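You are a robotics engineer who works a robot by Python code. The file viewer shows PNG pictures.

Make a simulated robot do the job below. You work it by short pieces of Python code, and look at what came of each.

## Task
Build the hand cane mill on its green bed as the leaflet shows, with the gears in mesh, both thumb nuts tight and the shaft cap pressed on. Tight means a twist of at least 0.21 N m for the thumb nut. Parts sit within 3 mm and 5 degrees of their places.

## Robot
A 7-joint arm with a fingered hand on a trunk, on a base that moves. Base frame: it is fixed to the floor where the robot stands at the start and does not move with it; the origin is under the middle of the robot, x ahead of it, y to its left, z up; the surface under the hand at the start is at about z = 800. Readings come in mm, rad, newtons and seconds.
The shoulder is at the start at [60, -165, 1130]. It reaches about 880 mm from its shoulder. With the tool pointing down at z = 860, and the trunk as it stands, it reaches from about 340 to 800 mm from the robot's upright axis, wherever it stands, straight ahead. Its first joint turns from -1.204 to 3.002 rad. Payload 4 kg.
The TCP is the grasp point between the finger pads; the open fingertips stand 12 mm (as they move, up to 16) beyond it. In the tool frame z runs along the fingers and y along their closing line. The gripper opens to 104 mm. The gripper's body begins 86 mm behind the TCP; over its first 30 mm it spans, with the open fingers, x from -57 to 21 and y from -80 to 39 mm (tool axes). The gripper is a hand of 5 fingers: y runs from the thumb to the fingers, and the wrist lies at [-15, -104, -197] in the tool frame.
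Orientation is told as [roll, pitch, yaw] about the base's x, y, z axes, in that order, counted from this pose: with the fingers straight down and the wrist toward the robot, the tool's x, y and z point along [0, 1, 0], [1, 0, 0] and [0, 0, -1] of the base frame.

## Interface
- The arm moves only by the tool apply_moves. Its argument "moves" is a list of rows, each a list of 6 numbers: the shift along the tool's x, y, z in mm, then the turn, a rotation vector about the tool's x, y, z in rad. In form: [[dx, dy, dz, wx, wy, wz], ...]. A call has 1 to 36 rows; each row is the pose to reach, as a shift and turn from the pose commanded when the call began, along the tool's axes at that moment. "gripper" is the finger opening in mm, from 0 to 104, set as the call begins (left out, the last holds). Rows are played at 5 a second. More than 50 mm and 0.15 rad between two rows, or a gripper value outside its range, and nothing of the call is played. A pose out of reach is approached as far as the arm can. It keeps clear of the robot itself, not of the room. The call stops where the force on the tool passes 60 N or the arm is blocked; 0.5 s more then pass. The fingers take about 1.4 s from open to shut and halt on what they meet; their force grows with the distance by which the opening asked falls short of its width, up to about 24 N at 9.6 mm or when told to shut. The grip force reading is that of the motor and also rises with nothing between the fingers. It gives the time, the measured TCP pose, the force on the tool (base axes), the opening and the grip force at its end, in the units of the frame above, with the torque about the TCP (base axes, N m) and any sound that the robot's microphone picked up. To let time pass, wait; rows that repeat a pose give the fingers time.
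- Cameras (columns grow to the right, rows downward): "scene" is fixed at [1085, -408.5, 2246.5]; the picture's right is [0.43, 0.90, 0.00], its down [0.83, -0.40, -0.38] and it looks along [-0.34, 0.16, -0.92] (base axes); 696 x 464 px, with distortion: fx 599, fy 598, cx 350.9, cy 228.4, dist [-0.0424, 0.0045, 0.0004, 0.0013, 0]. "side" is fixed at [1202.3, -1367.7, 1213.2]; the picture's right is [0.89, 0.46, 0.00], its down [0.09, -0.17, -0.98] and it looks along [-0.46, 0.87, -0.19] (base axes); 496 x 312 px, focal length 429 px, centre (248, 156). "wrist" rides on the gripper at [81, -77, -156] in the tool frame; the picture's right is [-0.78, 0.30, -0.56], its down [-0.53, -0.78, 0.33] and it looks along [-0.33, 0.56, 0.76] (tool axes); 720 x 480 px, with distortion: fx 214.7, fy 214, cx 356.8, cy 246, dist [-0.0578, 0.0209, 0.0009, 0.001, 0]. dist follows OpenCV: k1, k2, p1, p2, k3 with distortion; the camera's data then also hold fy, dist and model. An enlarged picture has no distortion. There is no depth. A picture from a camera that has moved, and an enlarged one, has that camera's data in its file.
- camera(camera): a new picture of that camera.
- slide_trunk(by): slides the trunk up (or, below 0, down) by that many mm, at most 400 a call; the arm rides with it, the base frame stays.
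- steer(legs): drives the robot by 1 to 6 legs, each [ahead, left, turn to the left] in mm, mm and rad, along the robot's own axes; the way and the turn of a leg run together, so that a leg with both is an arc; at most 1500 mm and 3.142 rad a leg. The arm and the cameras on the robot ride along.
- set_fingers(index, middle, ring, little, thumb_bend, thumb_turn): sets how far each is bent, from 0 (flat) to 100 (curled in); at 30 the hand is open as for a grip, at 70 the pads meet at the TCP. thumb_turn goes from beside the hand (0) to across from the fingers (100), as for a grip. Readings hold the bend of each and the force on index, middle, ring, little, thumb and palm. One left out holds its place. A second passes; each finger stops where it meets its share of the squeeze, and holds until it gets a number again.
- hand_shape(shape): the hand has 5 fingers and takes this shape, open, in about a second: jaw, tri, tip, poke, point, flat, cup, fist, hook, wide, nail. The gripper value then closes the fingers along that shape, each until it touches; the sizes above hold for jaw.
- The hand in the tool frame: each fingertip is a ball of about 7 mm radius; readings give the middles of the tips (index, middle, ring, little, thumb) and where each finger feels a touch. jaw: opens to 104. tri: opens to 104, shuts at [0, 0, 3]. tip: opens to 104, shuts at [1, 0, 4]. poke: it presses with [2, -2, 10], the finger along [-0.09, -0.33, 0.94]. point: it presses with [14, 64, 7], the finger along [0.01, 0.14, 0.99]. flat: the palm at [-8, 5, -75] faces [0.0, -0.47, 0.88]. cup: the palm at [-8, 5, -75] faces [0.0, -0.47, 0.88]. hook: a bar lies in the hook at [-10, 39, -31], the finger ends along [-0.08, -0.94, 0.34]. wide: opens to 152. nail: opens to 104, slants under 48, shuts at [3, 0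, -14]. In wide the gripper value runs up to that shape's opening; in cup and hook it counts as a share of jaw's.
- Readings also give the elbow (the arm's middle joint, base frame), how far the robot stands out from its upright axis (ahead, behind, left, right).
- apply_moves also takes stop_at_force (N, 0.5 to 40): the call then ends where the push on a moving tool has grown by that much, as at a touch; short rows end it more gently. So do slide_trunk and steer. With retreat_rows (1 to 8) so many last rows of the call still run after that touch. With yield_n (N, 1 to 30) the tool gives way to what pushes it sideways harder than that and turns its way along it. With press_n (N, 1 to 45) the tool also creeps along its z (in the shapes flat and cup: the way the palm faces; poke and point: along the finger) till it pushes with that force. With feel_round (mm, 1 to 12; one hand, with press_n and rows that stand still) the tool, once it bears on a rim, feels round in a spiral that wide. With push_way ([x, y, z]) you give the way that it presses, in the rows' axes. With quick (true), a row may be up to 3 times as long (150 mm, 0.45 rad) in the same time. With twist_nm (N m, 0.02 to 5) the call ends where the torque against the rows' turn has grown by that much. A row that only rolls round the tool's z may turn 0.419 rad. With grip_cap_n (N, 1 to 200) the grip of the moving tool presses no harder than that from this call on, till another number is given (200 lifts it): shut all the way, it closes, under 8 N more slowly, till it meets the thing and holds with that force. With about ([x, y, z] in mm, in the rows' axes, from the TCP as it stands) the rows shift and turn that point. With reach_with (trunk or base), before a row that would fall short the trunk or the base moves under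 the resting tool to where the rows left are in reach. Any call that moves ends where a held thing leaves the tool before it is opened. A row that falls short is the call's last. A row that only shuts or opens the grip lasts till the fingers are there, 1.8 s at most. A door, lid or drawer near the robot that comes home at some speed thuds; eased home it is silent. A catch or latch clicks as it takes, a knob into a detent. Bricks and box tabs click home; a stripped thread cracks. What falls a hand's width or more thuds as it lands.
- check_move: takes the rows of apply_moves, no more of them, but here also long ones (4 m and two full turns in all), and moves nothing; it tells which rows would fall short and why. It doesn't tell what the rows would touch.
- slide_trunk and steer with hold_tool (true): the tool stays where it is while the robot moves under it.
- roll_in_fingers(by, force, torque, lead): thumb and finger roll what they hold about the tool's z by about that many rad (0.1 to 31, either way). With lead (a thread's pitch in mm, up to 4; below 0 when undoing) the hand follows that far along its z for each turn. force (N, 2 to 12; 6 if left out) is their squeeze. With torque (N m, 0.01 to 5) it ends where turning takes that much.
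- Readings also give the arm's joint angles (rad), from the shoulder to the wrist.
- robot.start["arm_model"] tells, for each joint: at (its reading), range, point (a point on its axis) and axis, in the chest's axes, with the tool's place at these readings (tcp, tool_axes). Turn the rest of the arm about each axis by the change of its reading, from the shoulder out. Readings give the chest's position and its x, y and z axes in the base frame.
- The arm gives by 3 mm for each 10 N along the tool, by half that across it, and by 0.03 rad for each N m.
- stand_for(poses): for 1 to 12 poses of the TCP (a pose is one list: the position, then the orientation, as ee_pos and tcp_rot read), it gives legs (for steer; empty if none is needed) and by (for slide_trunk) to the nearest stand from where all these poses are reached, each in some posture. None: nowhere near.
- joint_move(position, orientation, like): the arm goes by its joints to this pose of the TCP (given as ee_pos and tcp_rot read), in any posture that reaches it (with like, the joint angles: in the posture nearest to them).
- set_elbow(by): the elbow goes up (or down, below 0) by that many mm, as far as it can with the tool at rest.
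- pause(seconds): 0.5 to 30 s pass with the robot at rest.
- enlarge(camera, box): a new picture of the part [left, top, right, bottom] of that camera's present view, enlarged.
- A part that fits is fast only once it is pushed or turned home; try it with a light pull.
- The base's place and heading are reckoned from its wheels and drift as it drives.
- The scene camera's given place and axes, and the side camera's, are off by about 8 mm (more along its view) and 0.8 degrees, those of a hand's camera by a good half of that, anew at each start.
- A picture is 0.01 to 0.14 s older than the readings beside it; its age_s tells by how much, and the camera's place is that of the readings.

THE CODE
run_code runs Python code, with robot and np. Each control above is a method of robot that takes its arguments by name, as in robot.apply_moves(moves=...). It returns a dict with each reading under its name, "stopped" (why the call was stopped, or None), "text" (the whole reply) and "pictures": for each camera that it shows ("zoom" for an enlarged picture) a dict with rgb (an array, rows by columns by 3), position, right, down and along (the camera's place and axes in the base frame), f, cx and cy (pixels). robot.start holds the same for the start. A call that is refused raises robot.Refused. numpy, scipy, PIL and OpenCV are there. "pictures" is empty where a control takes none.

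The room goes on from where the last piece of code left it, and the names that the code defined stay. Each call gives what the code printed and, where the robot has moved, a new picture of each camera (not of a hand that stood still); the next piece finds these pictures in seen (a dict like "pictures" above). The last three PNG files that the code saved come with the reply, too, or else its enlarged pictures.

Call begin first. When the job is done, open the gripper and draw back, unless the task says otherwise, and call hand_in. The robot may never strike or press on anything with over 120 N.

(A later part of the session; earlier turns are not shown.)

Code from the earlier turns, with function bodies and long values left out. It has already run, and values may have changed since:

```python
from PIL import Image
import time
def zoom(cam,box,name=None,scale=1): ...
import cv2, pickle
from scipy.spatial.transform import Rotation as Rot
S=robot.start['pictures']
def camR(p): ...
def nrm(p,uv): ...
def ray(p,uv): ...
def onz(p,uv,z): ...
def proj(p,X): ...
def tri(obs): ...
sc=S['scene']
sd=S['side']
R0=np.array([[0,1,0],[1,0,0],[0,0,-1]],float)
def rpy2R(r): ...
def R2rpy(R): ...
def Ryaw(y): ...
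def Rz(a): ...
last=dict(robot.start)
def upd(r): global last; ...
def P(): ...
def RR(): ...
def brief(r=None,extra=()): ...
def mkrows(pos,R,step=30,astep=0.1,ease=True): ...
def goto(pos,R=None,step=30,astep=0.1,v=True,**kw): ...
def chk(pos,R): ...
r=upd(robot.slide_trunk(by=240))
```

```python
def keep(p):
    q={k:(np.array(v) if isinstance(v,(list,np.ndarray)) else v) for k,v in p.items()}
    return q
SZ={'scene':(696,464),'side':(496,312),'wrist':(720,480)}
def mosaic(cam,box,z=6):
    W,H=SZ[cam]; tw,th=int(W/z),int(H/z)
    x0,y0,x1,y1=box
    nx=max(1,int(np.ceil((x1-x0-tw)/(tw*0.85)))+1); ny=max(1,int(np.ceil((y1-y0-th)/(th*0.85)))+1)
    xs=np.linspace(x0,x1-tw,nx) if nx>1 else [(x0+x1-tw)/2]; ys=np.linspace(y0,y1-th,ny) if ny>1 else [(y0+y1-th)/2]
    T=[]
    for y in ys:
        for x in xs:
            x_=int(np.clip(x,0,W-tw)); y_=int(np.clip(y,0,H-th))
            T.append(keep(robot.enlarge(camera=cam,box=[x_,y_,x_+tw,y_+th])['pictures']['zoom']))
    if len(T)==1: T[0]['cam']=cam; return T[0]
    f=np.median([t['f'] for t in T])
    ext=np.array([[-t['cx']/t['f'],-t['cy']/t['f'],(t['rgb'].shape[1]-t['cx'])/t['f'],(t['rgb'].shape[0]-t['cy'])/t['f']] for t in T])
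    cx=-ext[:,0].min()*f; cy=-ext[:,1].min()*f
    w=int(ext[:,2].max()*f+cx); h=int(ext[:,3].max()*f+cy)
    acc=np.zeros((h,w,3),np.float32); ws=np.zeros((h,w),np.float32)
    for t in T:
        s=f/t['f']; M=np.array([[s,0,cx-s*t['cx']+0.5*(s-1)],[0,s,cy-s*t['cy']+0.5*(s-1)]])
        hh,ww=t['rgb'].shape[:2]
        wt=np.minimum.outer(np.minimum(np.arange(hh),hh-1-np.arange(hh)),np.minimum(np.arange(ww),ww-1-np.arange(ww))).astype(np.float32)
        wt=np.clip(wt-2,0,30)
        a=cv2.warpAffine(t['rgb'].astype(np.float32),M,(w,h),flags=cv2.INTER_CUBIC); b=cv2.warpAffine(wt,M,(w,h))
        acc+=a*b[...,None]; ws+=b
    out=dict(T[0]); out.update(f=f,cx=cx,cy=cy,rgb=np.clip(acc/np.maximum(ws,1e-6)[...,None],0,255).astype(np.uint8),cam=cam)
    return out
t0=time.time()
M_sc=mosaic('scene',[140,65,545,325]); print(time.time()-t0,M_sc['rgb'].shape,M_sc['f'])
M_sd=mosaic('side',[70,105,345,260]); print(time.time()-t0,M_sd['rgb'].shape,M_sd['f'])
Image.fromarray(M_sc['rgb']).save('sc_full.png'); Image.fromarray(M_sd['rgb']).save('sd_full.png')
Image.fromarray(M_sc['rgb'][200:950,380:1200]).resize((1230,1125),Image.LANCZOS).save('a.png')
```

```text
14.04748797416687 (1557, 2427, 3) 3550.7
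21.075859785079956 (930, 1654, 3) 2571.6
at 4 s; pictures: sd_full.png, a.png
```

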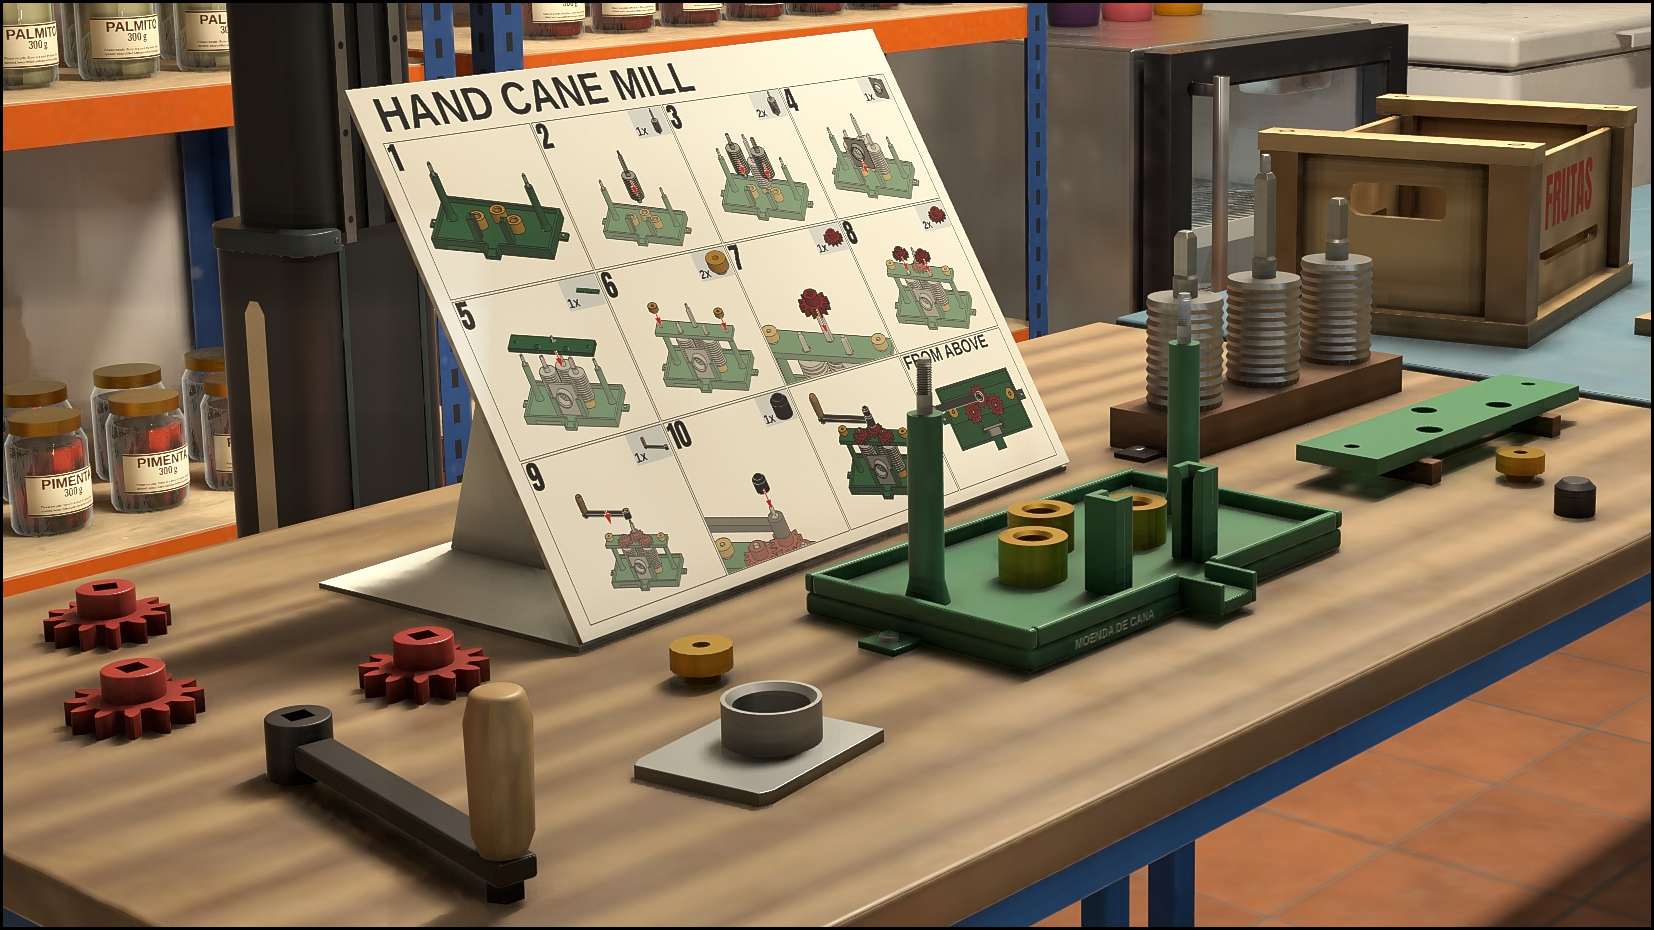

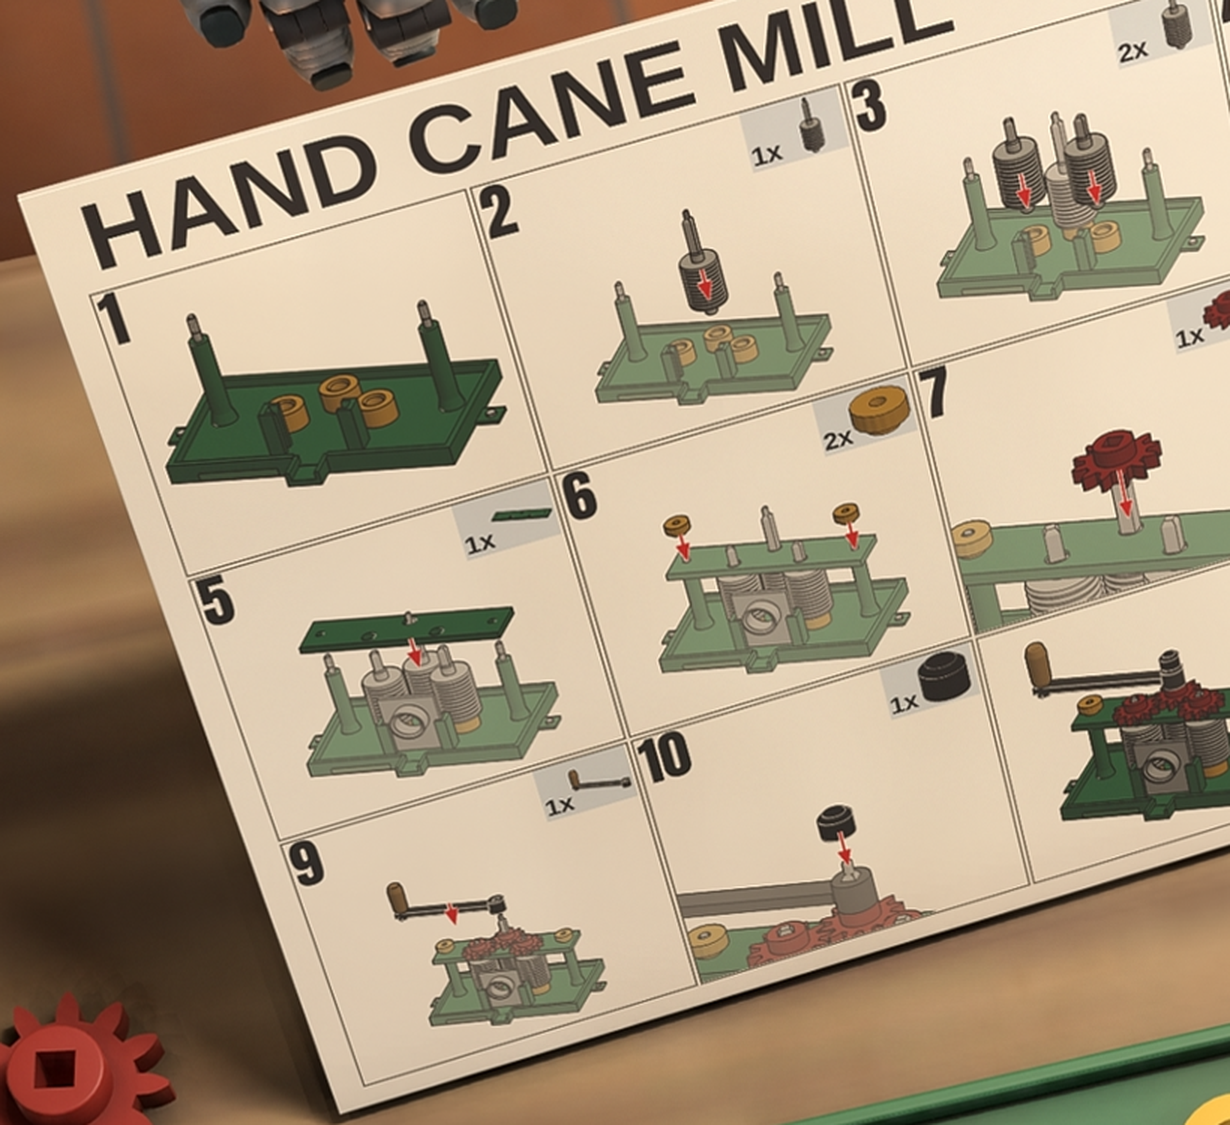

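```python
def wshot(pts,z=3,pad=12):
    p=keep(robot.camera(camera='wrist')['pictures']['wrist'])
    uv=proj(p,pts); lo=np.maximum(uv.min(0)-pad,0); hi=np.minimum(uv.max(0)+pad,[720,480])
    m=mosaic('wrist',[lo[0],lo[1],hi[0],hi[1]],z)
    m['tcp']=P(); m['R']=RR(); m['full']=p
    return m
def box3(x0,x1,y0,y1,z0,z1): return [[x,y,z] for x in(x0,x1) for y in (y0,y1) for z in (z0,z1)]
BEDBOX=box3(490,660,-330,-30,800,900)
goto([560,-230,1200],Ryaw(0))
goto([560,-230,1040],Ryaw(0)); brief(extra=['joint angles','elbow','trunk travel left (down, up)'])
W={}
W['A']=wshot(BEDBOX,4); print(W['A']['rgb'].shape,W['A']['f'])
Image.fromarray(W['A']['rgb']).save('a.png')
for y in (-0.8,-0.4,0.6,1.2,1.6): print(y,chk([580,-200,1040],Ryaw(y)).split('fingertips')[0])
```

```text
t 6.9 pos [558.7, -227.5, 1200.9] rot [0.0, -0.001, 0.001] F [-0.4, -0.8, 0.2] T [-0.05, -0.02, 0.04] w 103.8 gf 0.1 stop None
t 9.1 pos [559.3, -230.1, 1040.8] rot [0.0, -0.001, 0.001] F [-0.5, -0.3, 0.2] T [-0.01, -0.01, 0.0] w 103.8 gf 0.0 stop None
t 9.1 pos [559.3, -230.1, 1040.8] rot [0.0, -0.001, 0.001] F [-0.5, -0.3, 0.2] T [-0.01, -0.01, 0.0] w 103.8 gf 0.0 stop None joint angles [-1.157, 2.292, 0.576, 1.887, -2.412, 0.616, -1.564] elbow [280.1, -413.0, 1450.5] trunk travel left (down, up) [-865.0, 45.0]
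(944, 1248, 3) 818.65
-0.8 would fall short: row 4, 5 (row 4: joint 1, 2 at its end (1 is at the shoulder); short by 6.0 mm and 0.105 rad; another posture of the arm reaches the last pose; with reach_with the robot looks for a place from which the rows are in reach)

-0.4 every row is in reach

0.6 every row is in reach

1.2 would fall short: row 6 (row 6: joint 1, 2, 5 at its end (1 is at the shoulder); short by 3.0 mm and 0.052 rad; another posture of the arm reaches the last pose; with reach_with the robot looks for a place from which the rows are in reach)

1.6 would fall short: row 7, 8 (row 7: joint 1, 2, 5 at its end (1 is at the shoulder); short by 6.0 mm and 0.192 rad; another posture of the arm reaches the last pose; with reach_with the robot looks for a place from which the rows are in reach)
at 9 s; pictures: scene, wrist, side, a.png
```

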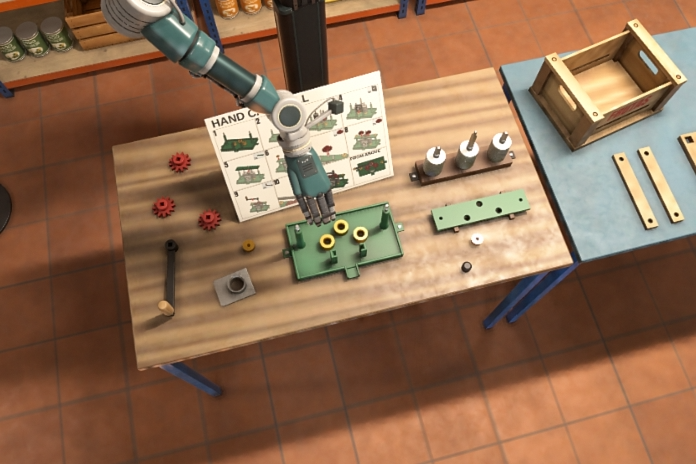

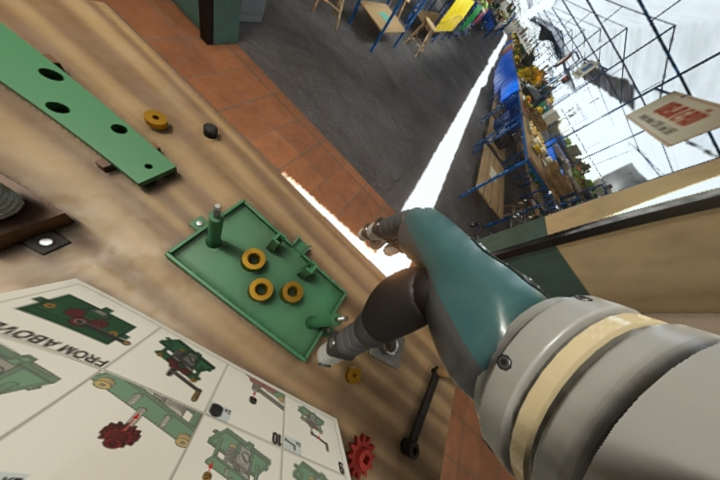

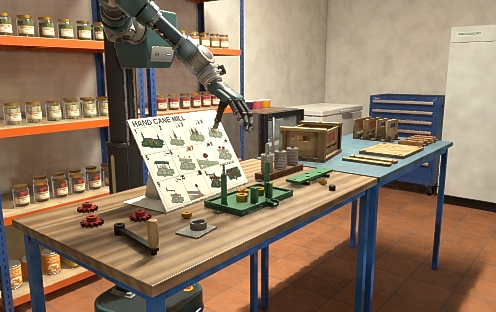

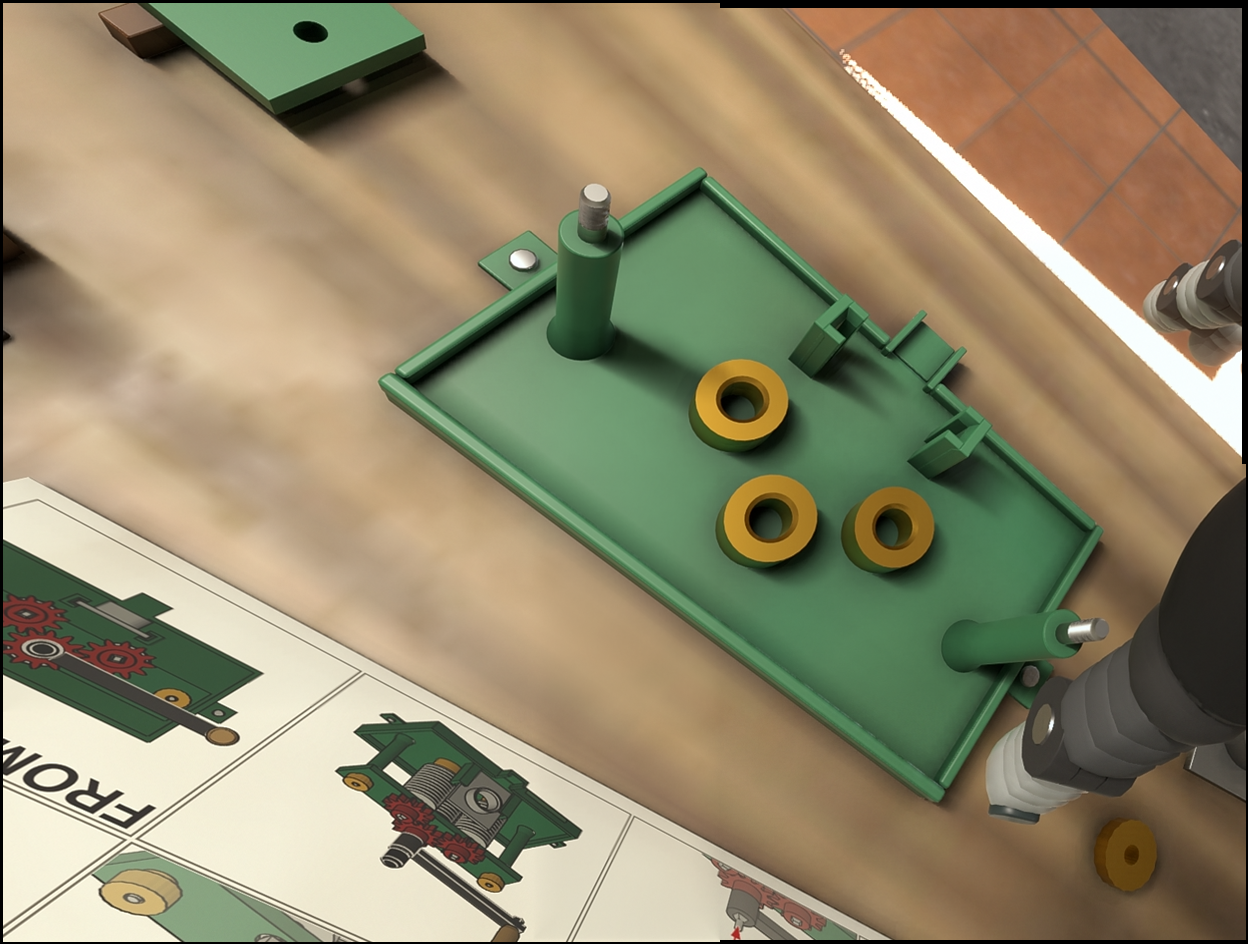

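```python
from scipy.optimize import least_squares
AM=robot.start['arm_model']; q_at=np.array(AM['at']); q_rng=np.array(AM['range']); a_pt=np.array(AM['point']); a_ax=np.array(AM['axis']); a_ax/=np.linalg.norm(a_ax,axis=1)[:,None]
a_tcp=np.array(AM['tcp']); a_R=np.array(AM['tool_axes']).T
u_,s_,v_=np.linalg.svd(a_R); a_R=u_@v_
def chest(): return np.array(last['chest position'],float),np.array(last['chest axes'],float).T
def fk(q,ch=None):
    cp,cR=ch or chest()
    R=np.eye(3);t=np.zeros(3);pts=[]
    for i in range(7):
        pts.append(R@a_pt[i]+t)
        Ri=Rot.from_rotvec(a_ax[i]*(q[i]-q_at[i])).as_matrix()
        t=R@(a_pt[i]-Ri@a_pt[i])+t; R=R@Ri
    return cR@(R@a_tcp+t)+cp,cR@R@a_R,np.array(pts)@cR.T+cp
p,R,pts=fk(last['joint angles']); print(p,P(),R2rpy(R)); print(pts)
def ik(pos,R,q0,ch=None,w=1.0,mid=0.0):
    q0=np.clip(q0,q_rng[:,0]+1e-3,q_rng[:,1]-1e-3)
    def f(q):
        p,Rr,_=fk(q,ch)
        return np.r_[p-pos,200*Rot.from_matrix(Rr@R.T).as_rotvec(),0.3*w*(q-q0),mid*((q-q_rng.mean(1))/(q_rng[:,1]-q_rng[:,0])*2)**3]
    s=least_squares(f,q0,bounds=(q_rng[:,0],q_rng[:,1]),max_nfev=60)
    return s.x,np.linalg.norm(s.fun[:6])
r=upd(robot.set_elbow(by=-130)); brief(extra=['joint angles','elbow'])
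for y in (-1.2,-0.8,-0.4,0.6,1.2,1.6): print(y,chk([580,-200,1040],Ryaw(y)).split('fingertips')[0])
```

```text
[ 559.41 -225.96 1041.53] [ 559.3 -230.1 1040.8] [-0.01 -0.    0.  ]
[[  63.    -93.8  1369.77]
 [  63.05 -163.8  1369.83]
 [ 124.72 -240.43 1396.81]
 [ 282.94 -411.9  1447.82]
 [ 348.77 -365.1  1381.85]
 [ 454.82 -240.   1238.83]
 [ 488.   -240.14 1194.91]]
t 9.6 pos [559.2, -230.2, 1040.9] rot [0.0, -0.001, 0.001] F [0.0, -0.1, -0.3] T [0.02, 0.03, -0.02] w 103.8 gf 0.1 stop None joint angles [-1.157, 2.292, 0.576, 1.887, -2.412, 0.616, -1.564] elbow [280.1, -413.0, 1450.5]
-1.2 would fall short: row 4, 5, 6, 7 (row 4: joint 1, 2 at its end (1 is at the shoulder); short by 4.0 mm and 0.087 rad; another posture of the arm reaches the last pose; with reach_with the robot looks for a place from which the rows are in reach)

-0.8 would fall short: row 4, 5 (row 4: joint 1, 2 at its end (1 is at the shoulder); short by 6.0 mm and 0.105 rad; another posture of the arm reaches the last pose; with reach_with the robot looks for a place from which the rows are in reach)

-0.4 every row is in reach

0.6 every row is in reach

1.2 would fall short: row 6 (row 6: joint 1, 2, 5 at its end (1 is at the shoulder); short by 3.0 mm and 0.052 rad; another posture of the arm reaches the last pose; with reach_with the robot looks for a place from which the rows are in reach)

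1.6 would fall short: row 7, 8 (row 7: joint 1, 2, 5 at its end (1 is at the shoulder); short by 6.0 mm and 0.192 rad; another posture of the arm reaches the last pose; with reach_with the robot looks for a place from which the rows are in reach)
at 10 s; pictures: scene, wrist, side
```

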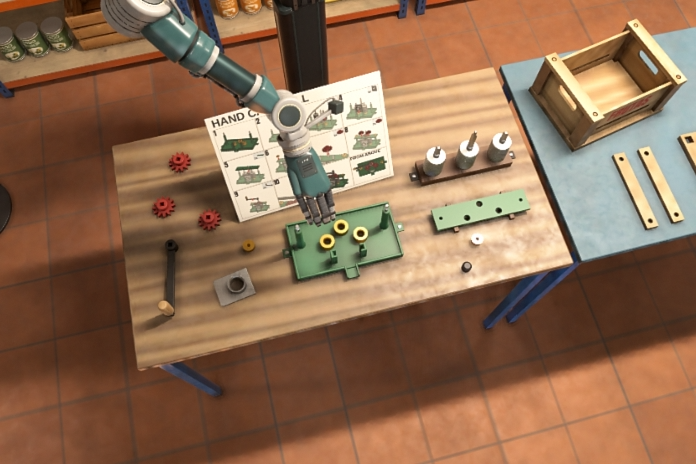

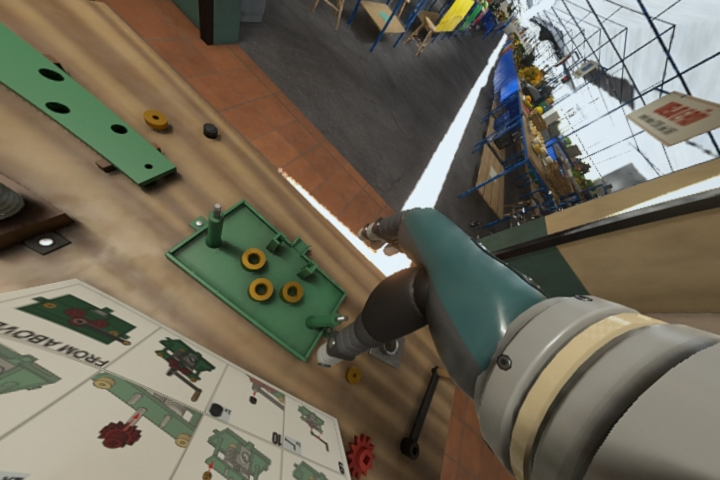

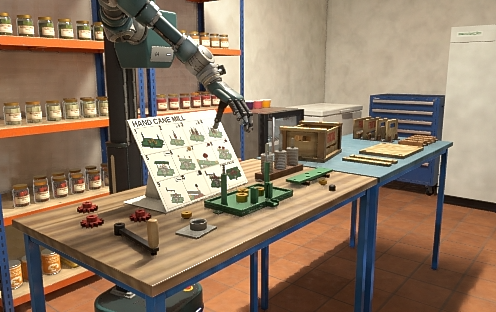

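```python
print(r['text'][:300])
LEAF=np.array([[262,-384,1075],[317,36,1075],[458,22,800],[404,-400,800]],float)  # TL TR BR BL
gl=np.array([LEAF[0]*(1-a)*(1-b)+LEAF[1]*a*(1-b)+LEAF[2]*a*b+LEAF[3]*(1-a)*b for a in np.linspace(0,1,30) for b in np.linspace(0,1,20)])
from scipy.spatial import cKDTree
leafT=cKDTree(gl)
def seg(a,b,n=12): return np.array([a+(b-a)*s for s in np.linspace(0,1,n)])
def clear(q,ch=None,tree=None):
    tree=tree or leafT
    p,R,pts=fk(q,ch)
    d1=tree.query(seg(pts[1],pts[3]))[0].min()-65
    d2=tree.query(seg(pts[3],pts[5]))[0].min()-55
    d3=tree.query(seg(pts[5],p+R@np.array([-15,-20,-90])))[0].min()-50
    d4=tree.query(p+R@np.array([81,-77,-156]))[0]-35
    return min(d1,d2,d3,d4)
def margin(q): return np.min(np.minimum(q-q_rng[:,0],q_rng[:,1]-q))
rng=np.random.default_rng(0)
def sols(pos,R,ch=None,n=40):
    out=[]
    for i in range(n):
        q0=rng.uniform(q_rng[:,0],q_rng[:,1])
        q,e=ik(np.array(pos,float),R,q0,ch,w=0.3,mid=1.0)
        if e<1: out.append(q)
    return out
for pos in ([570,-180,1040],[570,-180,900]):
    ss=sols(pos,Ryaw(0),n=60); ss.sort(key=lambda q:-margin(q))
    print(pos)
    for q in ss[:22]: print(q,'m %.2f'%margin(q),'elb',fk(q)[2][3].round(),'cl %.0f'%clear(q))
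```

```text
t: 9.6
ee_pos: [559.2, -230.2, 1040.9]
tcp_rot: [0.0, -0.001, 0.001]
force: [0.0, -0.1, -0.3]
ft_torque: [0.02, 0.03, -0.02]
width: 103.8
gripper_force: 0.1
shape: jaw
bend: [30.0, 30.0, 30.0, 30.0, 30.0, 97.0]
finger forces: [0.0, 0.0, 0.1, 0.0, 0.1, 0.0]
fingertips: [[6.5, 57.3, 2.8], [-10.5, 59.2
[570, -180, 1040]
[ 1.47  0.95 -1.85  1.87  0.75 -0.94  1.26] m 0.65 elb [ 274. -429. 1343.] cl 178
[ 1.44  0.96 -1.82  1.87  0.75 -0.96  1.25] m 0.65 elb [ 273. -430. 1338.] cl 177
[ 1.44  0.96 -1.81  1.87  0.75 -0.96  1.24] m 0.65 elb [ 272. -430. 1337.] cl 177
[ 1.26  0.97 -1.58  1.87  0.73 -1.03  1.15] m 0.65 elb [ 262. -433. 1306.] cl 161
[ 1.22  0.97 -1.52  1.87  0.72 -1.05  1.12] m 0.65 elb [ 259. -433. 1298.] cl 157
[ 1.12  0.96 -1.4   1.87  0.71 -1.09  1.08] m 0.65 elb [ 254. -432. 1282.] cl 145
[ 1.06  0.96 -1.33  1.87  0.69 -1.11  1.04] m 0.65 elb [ 250. -430. 1271.] cl 136
[ 0.62  0.77 -0.71  1.87  0.56 -1.32  0.74] m 0.65 elb [ 221. -392. 1173.] cl 41
[ 0.98  0.94 -1.22  1.87  0.68 -1.14  1.  ] m 0.65 elb [ 246. -427. 1255.] cl 121
[ 0.89  0.92 -1.09  1.87  0.66 -1.18  0.94] m 0.65 elb [ 240. -423. 1237.] cl 103
[ 0.86  0.91 -1.06  1.87  0.65 -1.19  0.93] m 0.65 elb [ 239. -421. 1232.] cl 98
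[ 0.81  0.89 -0.99  1.87  0.64 -1.22  0.9 ] m 0.65 elb [ 235. -417. 1222.] cl 88
[ 0.47  0.6  -0.45  1.87  0.44 -1.43  0.54] m 0.58 elb [ 208. -349. 1123.] cl 10
[ 0.47  0.59 -0.44  1.87  0.44 -1.43  0.53] m 0.58 elb [ 208. -347. 1122.] cl 10
[ 0.44  0.53 -0.37  1.87  0.4  -1.46  0.47] m 0.55 elb [ 205. -330. 1109.] cl 6
[ 0.38  0.37 -0.22  1.87  0.29 -1.52  0.3 ] m 0.49 elb [ 200. -284. 1082.] cl -9
[ 1.33  0.97 -1.66  1.87 -2.41  1.   -1.96] m 0.46 elb [ 266. -432. 1317.] cl 168
[ 1.31  0.97 -1.64  1.87 -2.41  1.01 -1.97] m 0.45 elb [ 264. -433. 1314.] cl 166
[ 1.3   0.97 -1.63  1.87 -2.41  1.02 -1.97] m 0.45 elb [ 264. -433. 1313.] cl 165
[ 1.3   0.97 -1.63  1.87 -2.41  1.02 -1.97] m 0.45 elb [ 264. -433. 1312.] cl 165
[ 1.29  0.97 -1.61  1.87 -2.41  1.02 -1.98] m 0.45 elb [ 263. -433. 1310.] cl 164
[ 1.27  0.97 -1.59  1.87 -2.41  1.03 -1.99] m 0.45 elb [ 262. -433. 1308.] cl 163
[570, -180, 900]
[ 0.91  0.84 -1.47  1.61  0.45 -0.84  1.19] m 0.91 elb [ 256. -403. 1222.] cl 64
[ 0.32  0.53 -0.52  1.61  0.3  -1.06  0.54] m 0.91 elb [ 174. -328. 1093.] cl -35
[ 0.85  0.83 -1.38  1.61  0.45 -0.86  1.13] m 0.91 elb [ 248. -401. 1211.] cl 56
[ 0.82  0.83 -1.34  1.61  0.44 -0.87  1.11] m 0.91 elb [ 245. -400. 1206.] cl 52
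[ 0.81  0.82 -1.33  1.61  0.44 -0.88  1.1 ] m 0.91 elb [ 243. -400. 1204.] cl 50
[ 0.4   0.62 -0.67  1.61  0.34 -1.03  0.66] m 0.91 elb [ 187. -352. 1114.] cl -19
[ 0.45  0.67 -0.77  1.61  0.37 -1.    0.74] m 0.91 elb [ 196. -365. 1129.] cl -9
[ 0.5   0.71 -0.86  1.61  0.38 -0.98  0.8 ] m 0.91 elb [ 203. -374. 1141.] cl -0
[ 0.52  0.72 -0.89  1.61  0.39 -0.98  0.82] m 0.91 elb [ 206. -376. 1145.] cl 3
[ 0.56  0.74 -0.95  1.61  0.4  -0.96  0.86] m 0.91 elb [ 211. -381. 1154.] cl 9
[ 0.6   0.76 -1.01  1.61  0.41 -0.95  0.91] m 0.91 elb [ 216. -386. 1162.] cl 17
[ 0.57  0.75 -0.98  1.61  0.4  -0.96  0.88] m 0.91 elb [ 213. -383. 1157.] cl 13
[ 0.3   0.5  -0.47  1.61  0.29 -1.08  0.49] m 0.90 elb [ 170. -319. 1086.] cl -39
[ 0.27  0.42 -0.37  1.61  0.25 -1.1   0.39] m 0.82 elb [ 163. -297. 1073.] cl -44
[ 0.25  0.38 -0.32  1.61  0.23 -1.11  0.35] m 0.78 elb [ 159. -285. 1066.] cl -46
[ 0.25  0.38 -0.31  1.61  0.23 -1.11  0.34] m 0.78 elb [ 159. -283. 1066.] cl -46
[ 0.24  0.35 -0.28  1.61  0.22 -1.12  0.31] m 0.75 elb [ 157. -275. 1062.] cl -42
[ 0.22  0.29 -0.21  1.61  0.19 -1.13  0.24] m 0.69 elb [ 154. -257. 1055.] cl -42
[ 0.21  0.23 -0.15  1.61  0.16 -1.14  0.17] m 0.63 elb [ 152. -239. 1050.] cl -42
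[ 1.25  0.8  -1.97  1.61  0.46 -0.73  1.51] m 0.59 elb [ 298. -394. 1284.] cl 100
[ 0.21  0.19 -0.11  1.61  0.14 -1.15  0.12] m 0.59 elb [ 151. -226. 1047.] cl -46
[ 1.29  0.79 -2.03  1.61  0.45 -0.72  1.55] m 0.53 elb [ 304. -392. 1292.] cl 104
at 10 s; pictures: none, as the robot has not moved
```

```python
goto([560,-330,1300],Ryaw(0)); brief(extra=['joint angles','elbow'])
qa=np.array(last['joint angles'])
qb,e=ik(np.array([560,-330,1300.]),Ryaw(0),np.array([1.6,1.0,-1.7,1.9,0.9,-1.4,1.2]),w=0.3,mid=1); print(qb,e,margin(qb),fk(qb)[2][3])
for s in np.linspace(0,1,11):
    q=qa+(qb-qa)*s; p,R,pts=fk(q); print(round(s,1),p.round(),pts[3].round(),pts[5].round(),round(clear(q)))
```

```text
t 12.6 pos [562.0, -330.9, 1300.9] rot [0.0, -0.001, 0.001] F [-0.3, 1.3, -0.4] T [0.04, -0.01, -0.02] w 103.8 gf 0.1 stop None
t 12.6 pos [562.0, -330.9, 1300.9] rot [0.0, -0.001, 0.001] F [-0.3, 1.3, -0.4] T [0.04, -0.01, -0.02] w 103.8 gf 0.1 stop None joint angles [-0.401, 2.162, 0.394, 1.766, -1.368, 0.822, -2.611] elbow [155.9, -446.8, 1543.9]
[ 1.68  1.24 -1.33  1.76  1.36 -1.34  0.52] 0.0012492537181842248 0.6632517507238913 [ 186.13 -481.04 1389.6 ]
0.0 [ 558. -326. 1303.] [ 154. -443. 1544.] [ 454. -340. 1500.] 309
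0.1 [ 569. -313. 1361.] [ 111. -462. 1530.] [ 424. -391. 1511.] 309
0.2 [ 582. -330. 1439.] [  78. -477. 1507.] [ 396. -432. 1509.] 309
0.3 [ 585. -385. 1511.] [  57. -489. 1476.] [ 375. -462. 1497.] 309
0.4 [ 580. -464. 1545.] [  48. -498. 1442.] [ 366. -478. 1480.] 309
0.5 [ 575. -537. 1529.] [  53. -503. 1410.] [ 369. -482. 1462.] 309
0.6 [ 580. -574. 1472.] [  69. -505. 1384.] [ 381. -473. 1450.] 297
0.7 [ 592. -560. 1401.] [  95. -504. 1367.] [ 401. -452. 1446.] 278
0.8 [ 600. -500. 1341.] [ 125. -499. 1362.] [ 423. -422. 1453.] 264
0.9 [ 591. -415. 1307.] [ 157. -492. 1369.] [ 442. -386. 1471.] 258
1.0 [ 560. -330. 1300.] [ 186. -481. 1390.] [ 456. -345. 1497.] 264
at 13 s; pictures: scene, wrist, side
```

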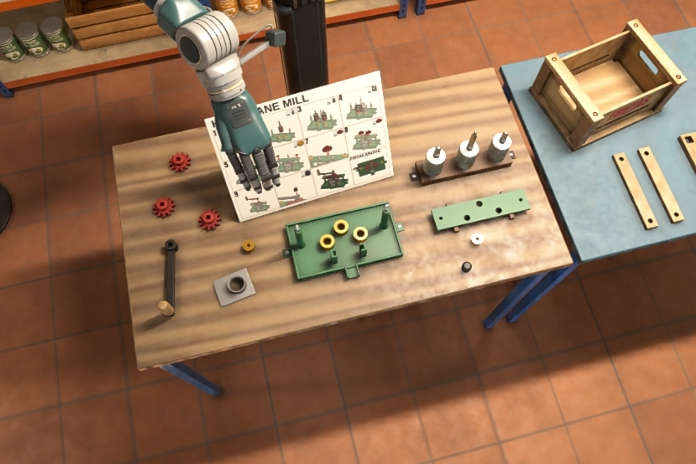

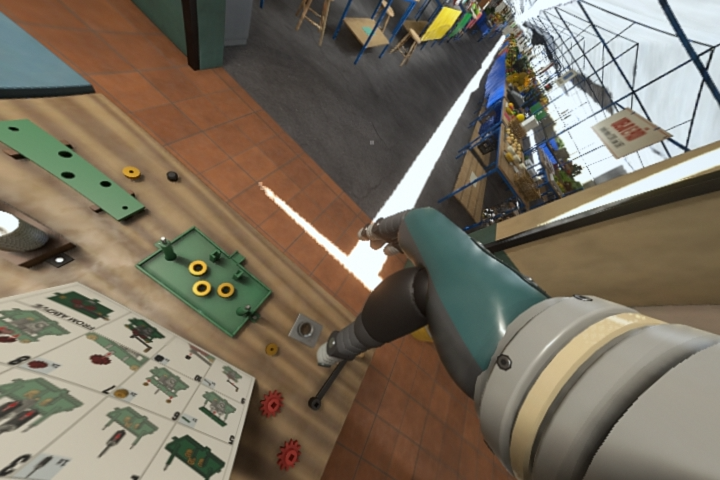

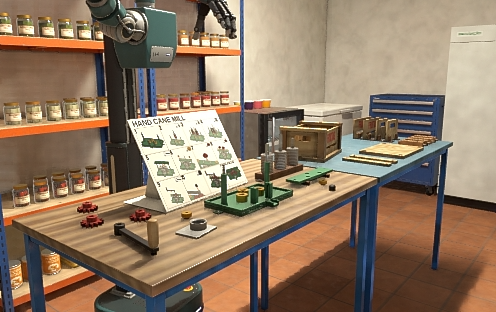

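```python
EX=['joint angles','elbow','trunk travel left (down, up)']
try:
    r=upd(robot.joint_move(position=[560,-330,1300],orientation=[0,0,0],like=[float(x) for x in qb])); brief(extra=EX)
except robot.Refused as e: print('refused',e)
```

```text
t 17.4 pos [560.4, -328.6, 1299.9] rot [0.004, 0.0, 0.003] F [-0.1, 0.2, -0.1] T [0.0, 0.02, -0.05] w 103.8 gf 0.0 stop None joint angles [1.306, 1.206, -0.904, 1.794, 1.244, -1.433, 0.503] elbow [193.3, -477.7, 1367.3] trunk travel left (down, up) [-865.0, 45.0]
at 17 s; pictures: scene, wrist, side
```

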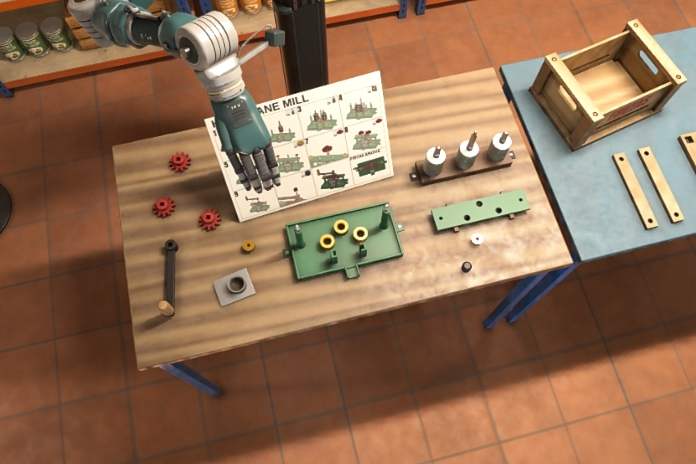

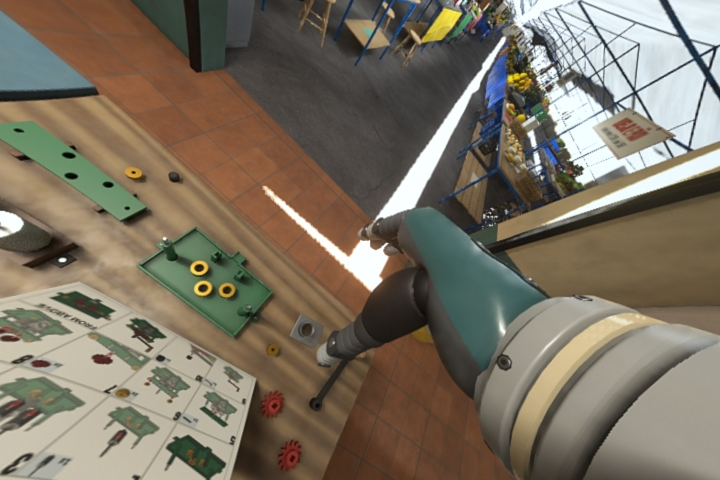

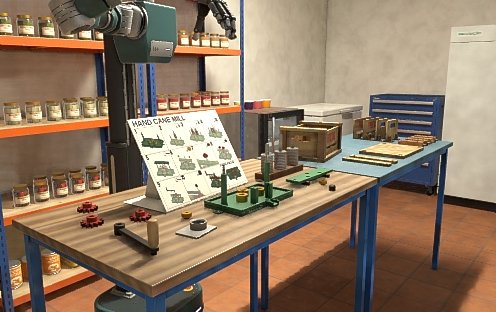

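```python
def Q(): return np.array(last['joint angles'],float)
def predict(pos,R,n=8):
    p0,Rc,q=P(),RR(),Q(); w=Rot.from_matrix(Rc.T@R).as_rotvec(); off=fk(q)[0]-p0
    cl=[];mg=[];er=[]
    for s in np.linspace(0,1,n+1)[1:]:
        q,e=ik(p0+(np.array(pos)-p0)*s+off,Rc@Rot.from_rotvec(w*s).as_matrix(),q)
        cl.append(clear(q));mg.append(margin(q));er.append(e)
    return min(cl),min(mg),max(er),q
def safe(pos,R=None,minc=35,chunk=130,v=True,**kw):
    if R is None: R=RR()
    pos=np.array(pos,float)
    for it in range(12):
        p0,Rc=P(),RR(); w=Rot.from_matrix(Rc.T@R).as_rotvec()
        s=min(1,chunk/max(1e-6,np.linalg.norm(pos-p0)),0.6/max(1e-6,np.linalg.norm(w)))
        if s>0.85: s=1
        pp=p0+(pos-p0)*s; Rp=Rc@Rot.from_rotvec(w*s).as_matrix()
        c,m,e,q=predict(pp,Rp,4)
        if c<minc or e>3: brief(extra=EX); raise RuntimeError(f'unsafe: clear {c:.0f} margin {m:.2f} err {e:.1f}')
        r=goto(pp,Rp,v=False,**kw)
        if r['stopped']: raise RuntimeError('stopped '+str(r['stopped']))
        if s==1: break
    if v: print('at',last['ee_pos'],last['tcp_rot'],'F',last['force'],'clear %.0f margin %.2f'%(clear(Q()),margin(Q())),'elbow',last['elbow'],'chest z',last['chest position'][2])
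    return r
safe([600,-280,1040],Ryaw(0)); W['B']=wshot(BEDBOX,4)
safe([620,-260,1020],Ryaw(-0.6)); W['C']=wshot(BEDBOX,4)
safe([640,-180,1030],Ryaw(0.7)); W['D']=wshot(BEDBOX,4)
safe([640,-150,1030],Ryaw(1.4)); W['E']=wshot(BEDBOX,4)
def sheet(ims,name,w=700,cols=2):
    ims=[Image.fromarray(i) if isinstance(i,np.ndarray) else i for i in ims]
    ims=[i.resize((w,int(i.height*w/i.width)),Image.LANCZOS) for i in ims]
    rows=[ims[i:i+cols] for i in range(0,len(ims),cols)]
    H=sum(max(i.height for i in r) for r in rows); o=Image.new('RGB',(w*min(cols,len(ims)),H)); y=0
    for r in rows:
        for k,i in enumerate(r): o.paste(i,(k*w,y))
        y+=max(i.height for i in r)
    o.save(name)
sheet([W[k]['rgb'] for k in 'BCDE'],'a.png')
```

```text
at [602.3, -279.5, 1038.1] [0.004, -0.002, 0.006] F [-0.4, 0.6, 0.7] clear 138 margin 0.86 elbow [217.5, -445.6, 1277.9] chest z 1389.9
at [618.9, -259.1, 1019.7] [0.005, 0.002, -0.603] F [-0.2, -0.8, -0.4] clear 99 margin 0.64 elbow [260.0, -396.1, 1237.0] chest z 1389.5
at [640.1, -180.0, 1029.4] [0.004, -0.001, 0.702] F [0.3, 0.1, -0.1] clear 129 margin 1.16 elbow [280.3, -394.1, 1267.4] chest z 1391.2
at [640.9, -149.6, 1030.2] [0.003, 0.008, 1.395] F [-0.1, -0.1, -0.2] clear 132 margin 0.79 elbow [324.8, -333.3, 1260.8] chest z 1391.6
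at 31 s; pictures: scene, wrist, side, a.png
```

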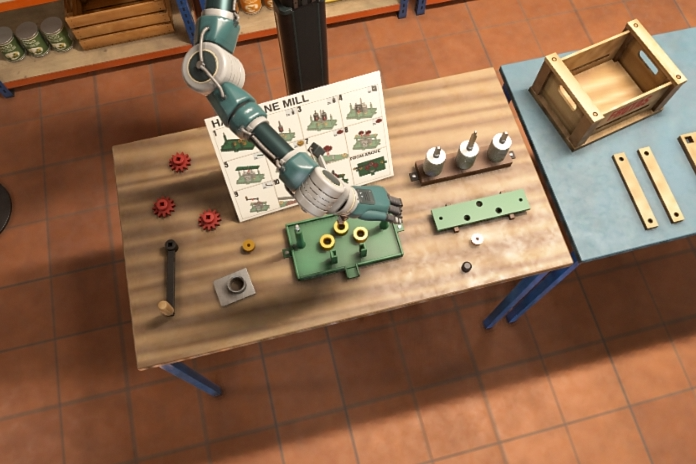

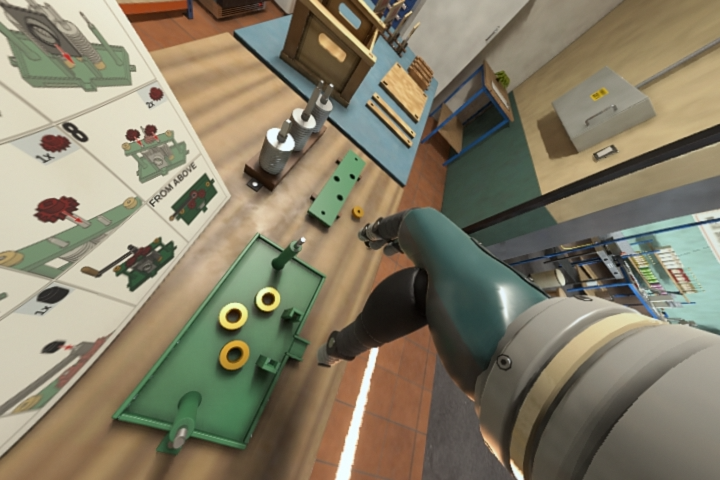

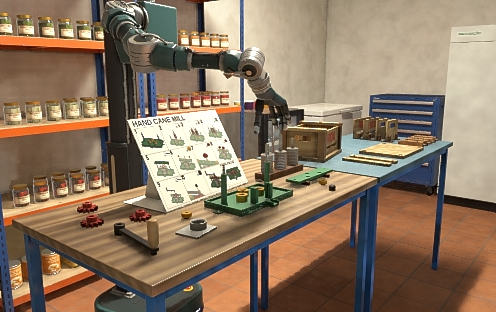

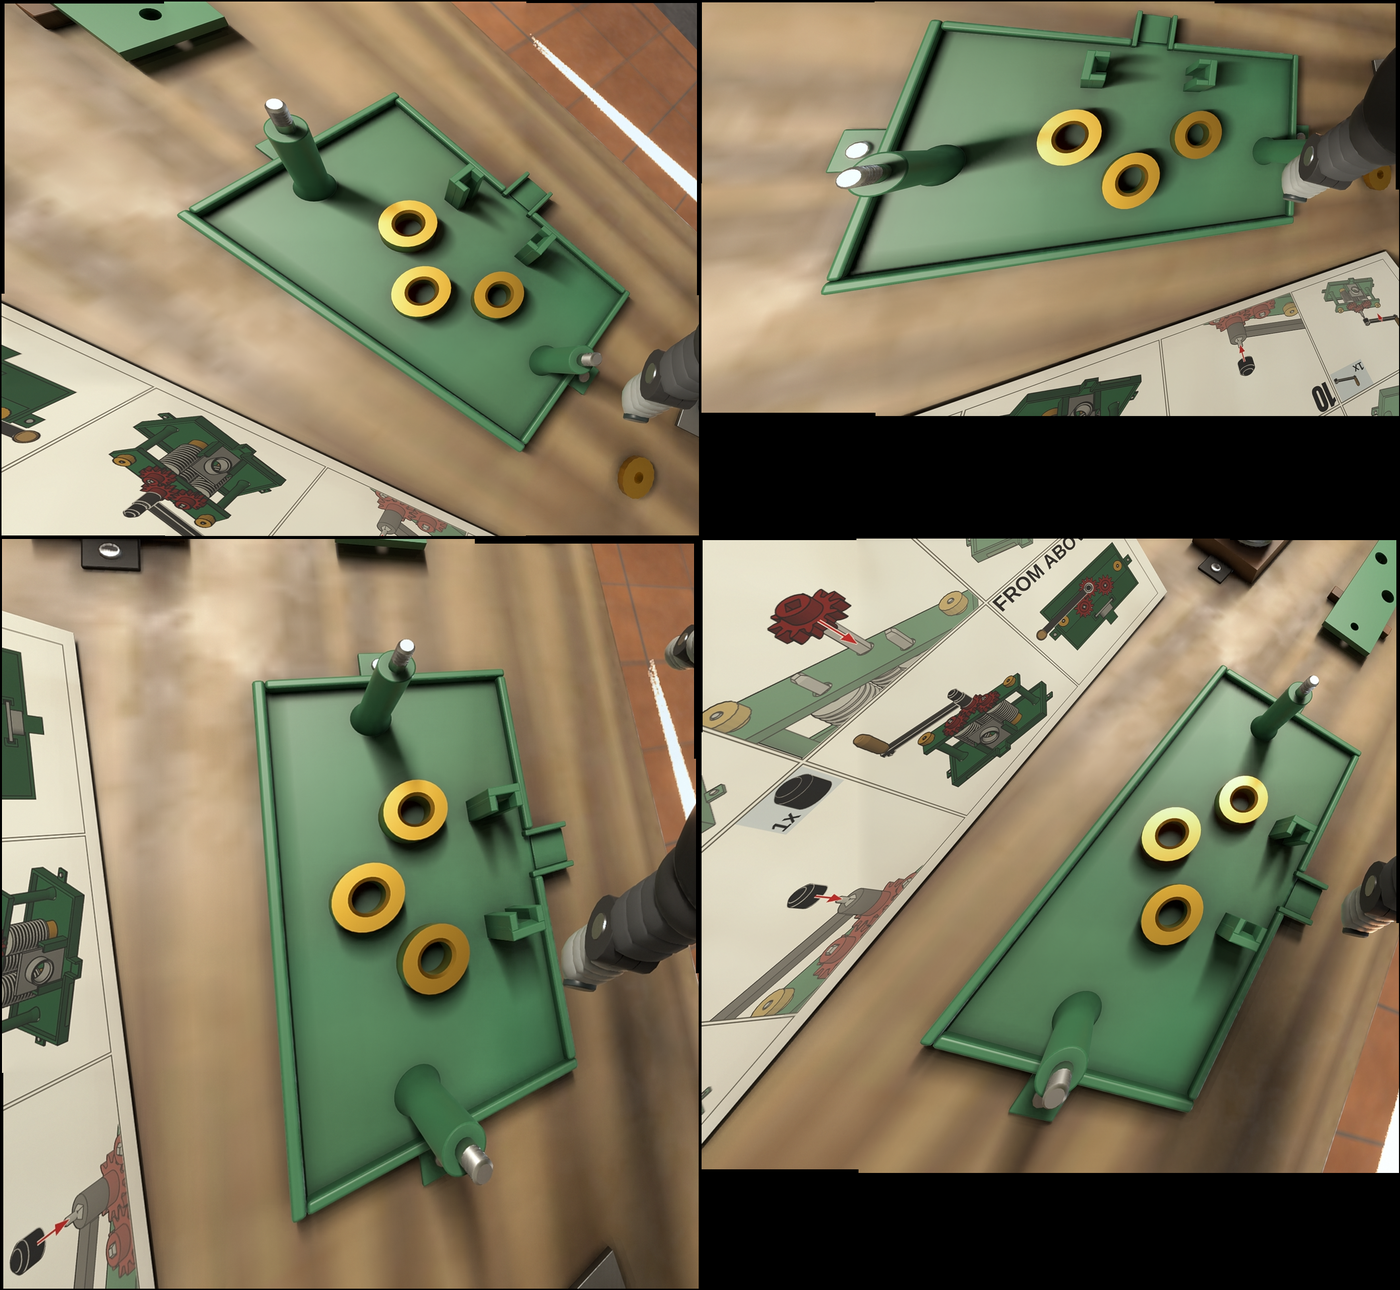

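```python
def wfull(z=3,box=(20,20,420,470)):
    m=mosaic('wrist',list(box),z); m['tcp']=P(); m['R']=RR(); return m
t0=time.time()
W['E2']=wfull(); print(time.time()-t0,W['E2']['rgb'].shape)
safe([680,40,1080],rpy2R([0,0,1.0])); W['F']=wfull()
safe([660,-120,1080],rpy2R([0,0.45,1.1])); W['G']=wfull()
safe([640,-280,1060],rpy2R([-0.45,0,0.9])); W['H']=wfull()
safe([640,-450,1020],rpy2R([0,0,0.9])); W['I']=wfull()
safe([520,-640,1020],rpy2R([0,0,0.0])); W['J']=wfull()
sheet([W[k]['rgb'] for k in ['E2','F','G','H','I','J']],'a.png',w=480,cols=3)
```

```text
8.061661720275879 (1349, 1186, 3)
at [680.0, 40.8, 1080.9] [-0.003, 0.0, 1.001] F [0.5, 0.7, 0.2] clear 163 margin 0.69 elbow [373.6, -244.0, 1285.0] chest z 1390.1
at [660.4, -120.1, 1080.1] [0.0, 0.449, 1.103] F [0.6, 0.4, 0.3] clear 196 margin 0.63 elbow [377.9, -271.8, 1319.3] chest z 1390.7
at [639.5, -278.8, 1060.2] [-0.452, -0.001, 0.904] F [0.5, -0.1, -1.3] clear 163 margin 0.96 elbow [229.5, -447.6, 1303.7] chest z 1390.8
at [643.1, -446.4, 1018.9] [-0.013, -0.004, 0.896] F [0.2, -0.5, -0.3] clear 166 margin 0.17 elbow [320.5, -364.3, 1296.5] chest z 1391.1
at [518.9, -639.6, 1020.3] [0.0, -0.008, 0.0] F [0.1, 0.0, -0.2] clear 208 margin 0.79 elbow [154.0, -482.9, 1318.1] chest z 1389.0
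at 50 s; pictures: scene, wrist, side, a.png
```

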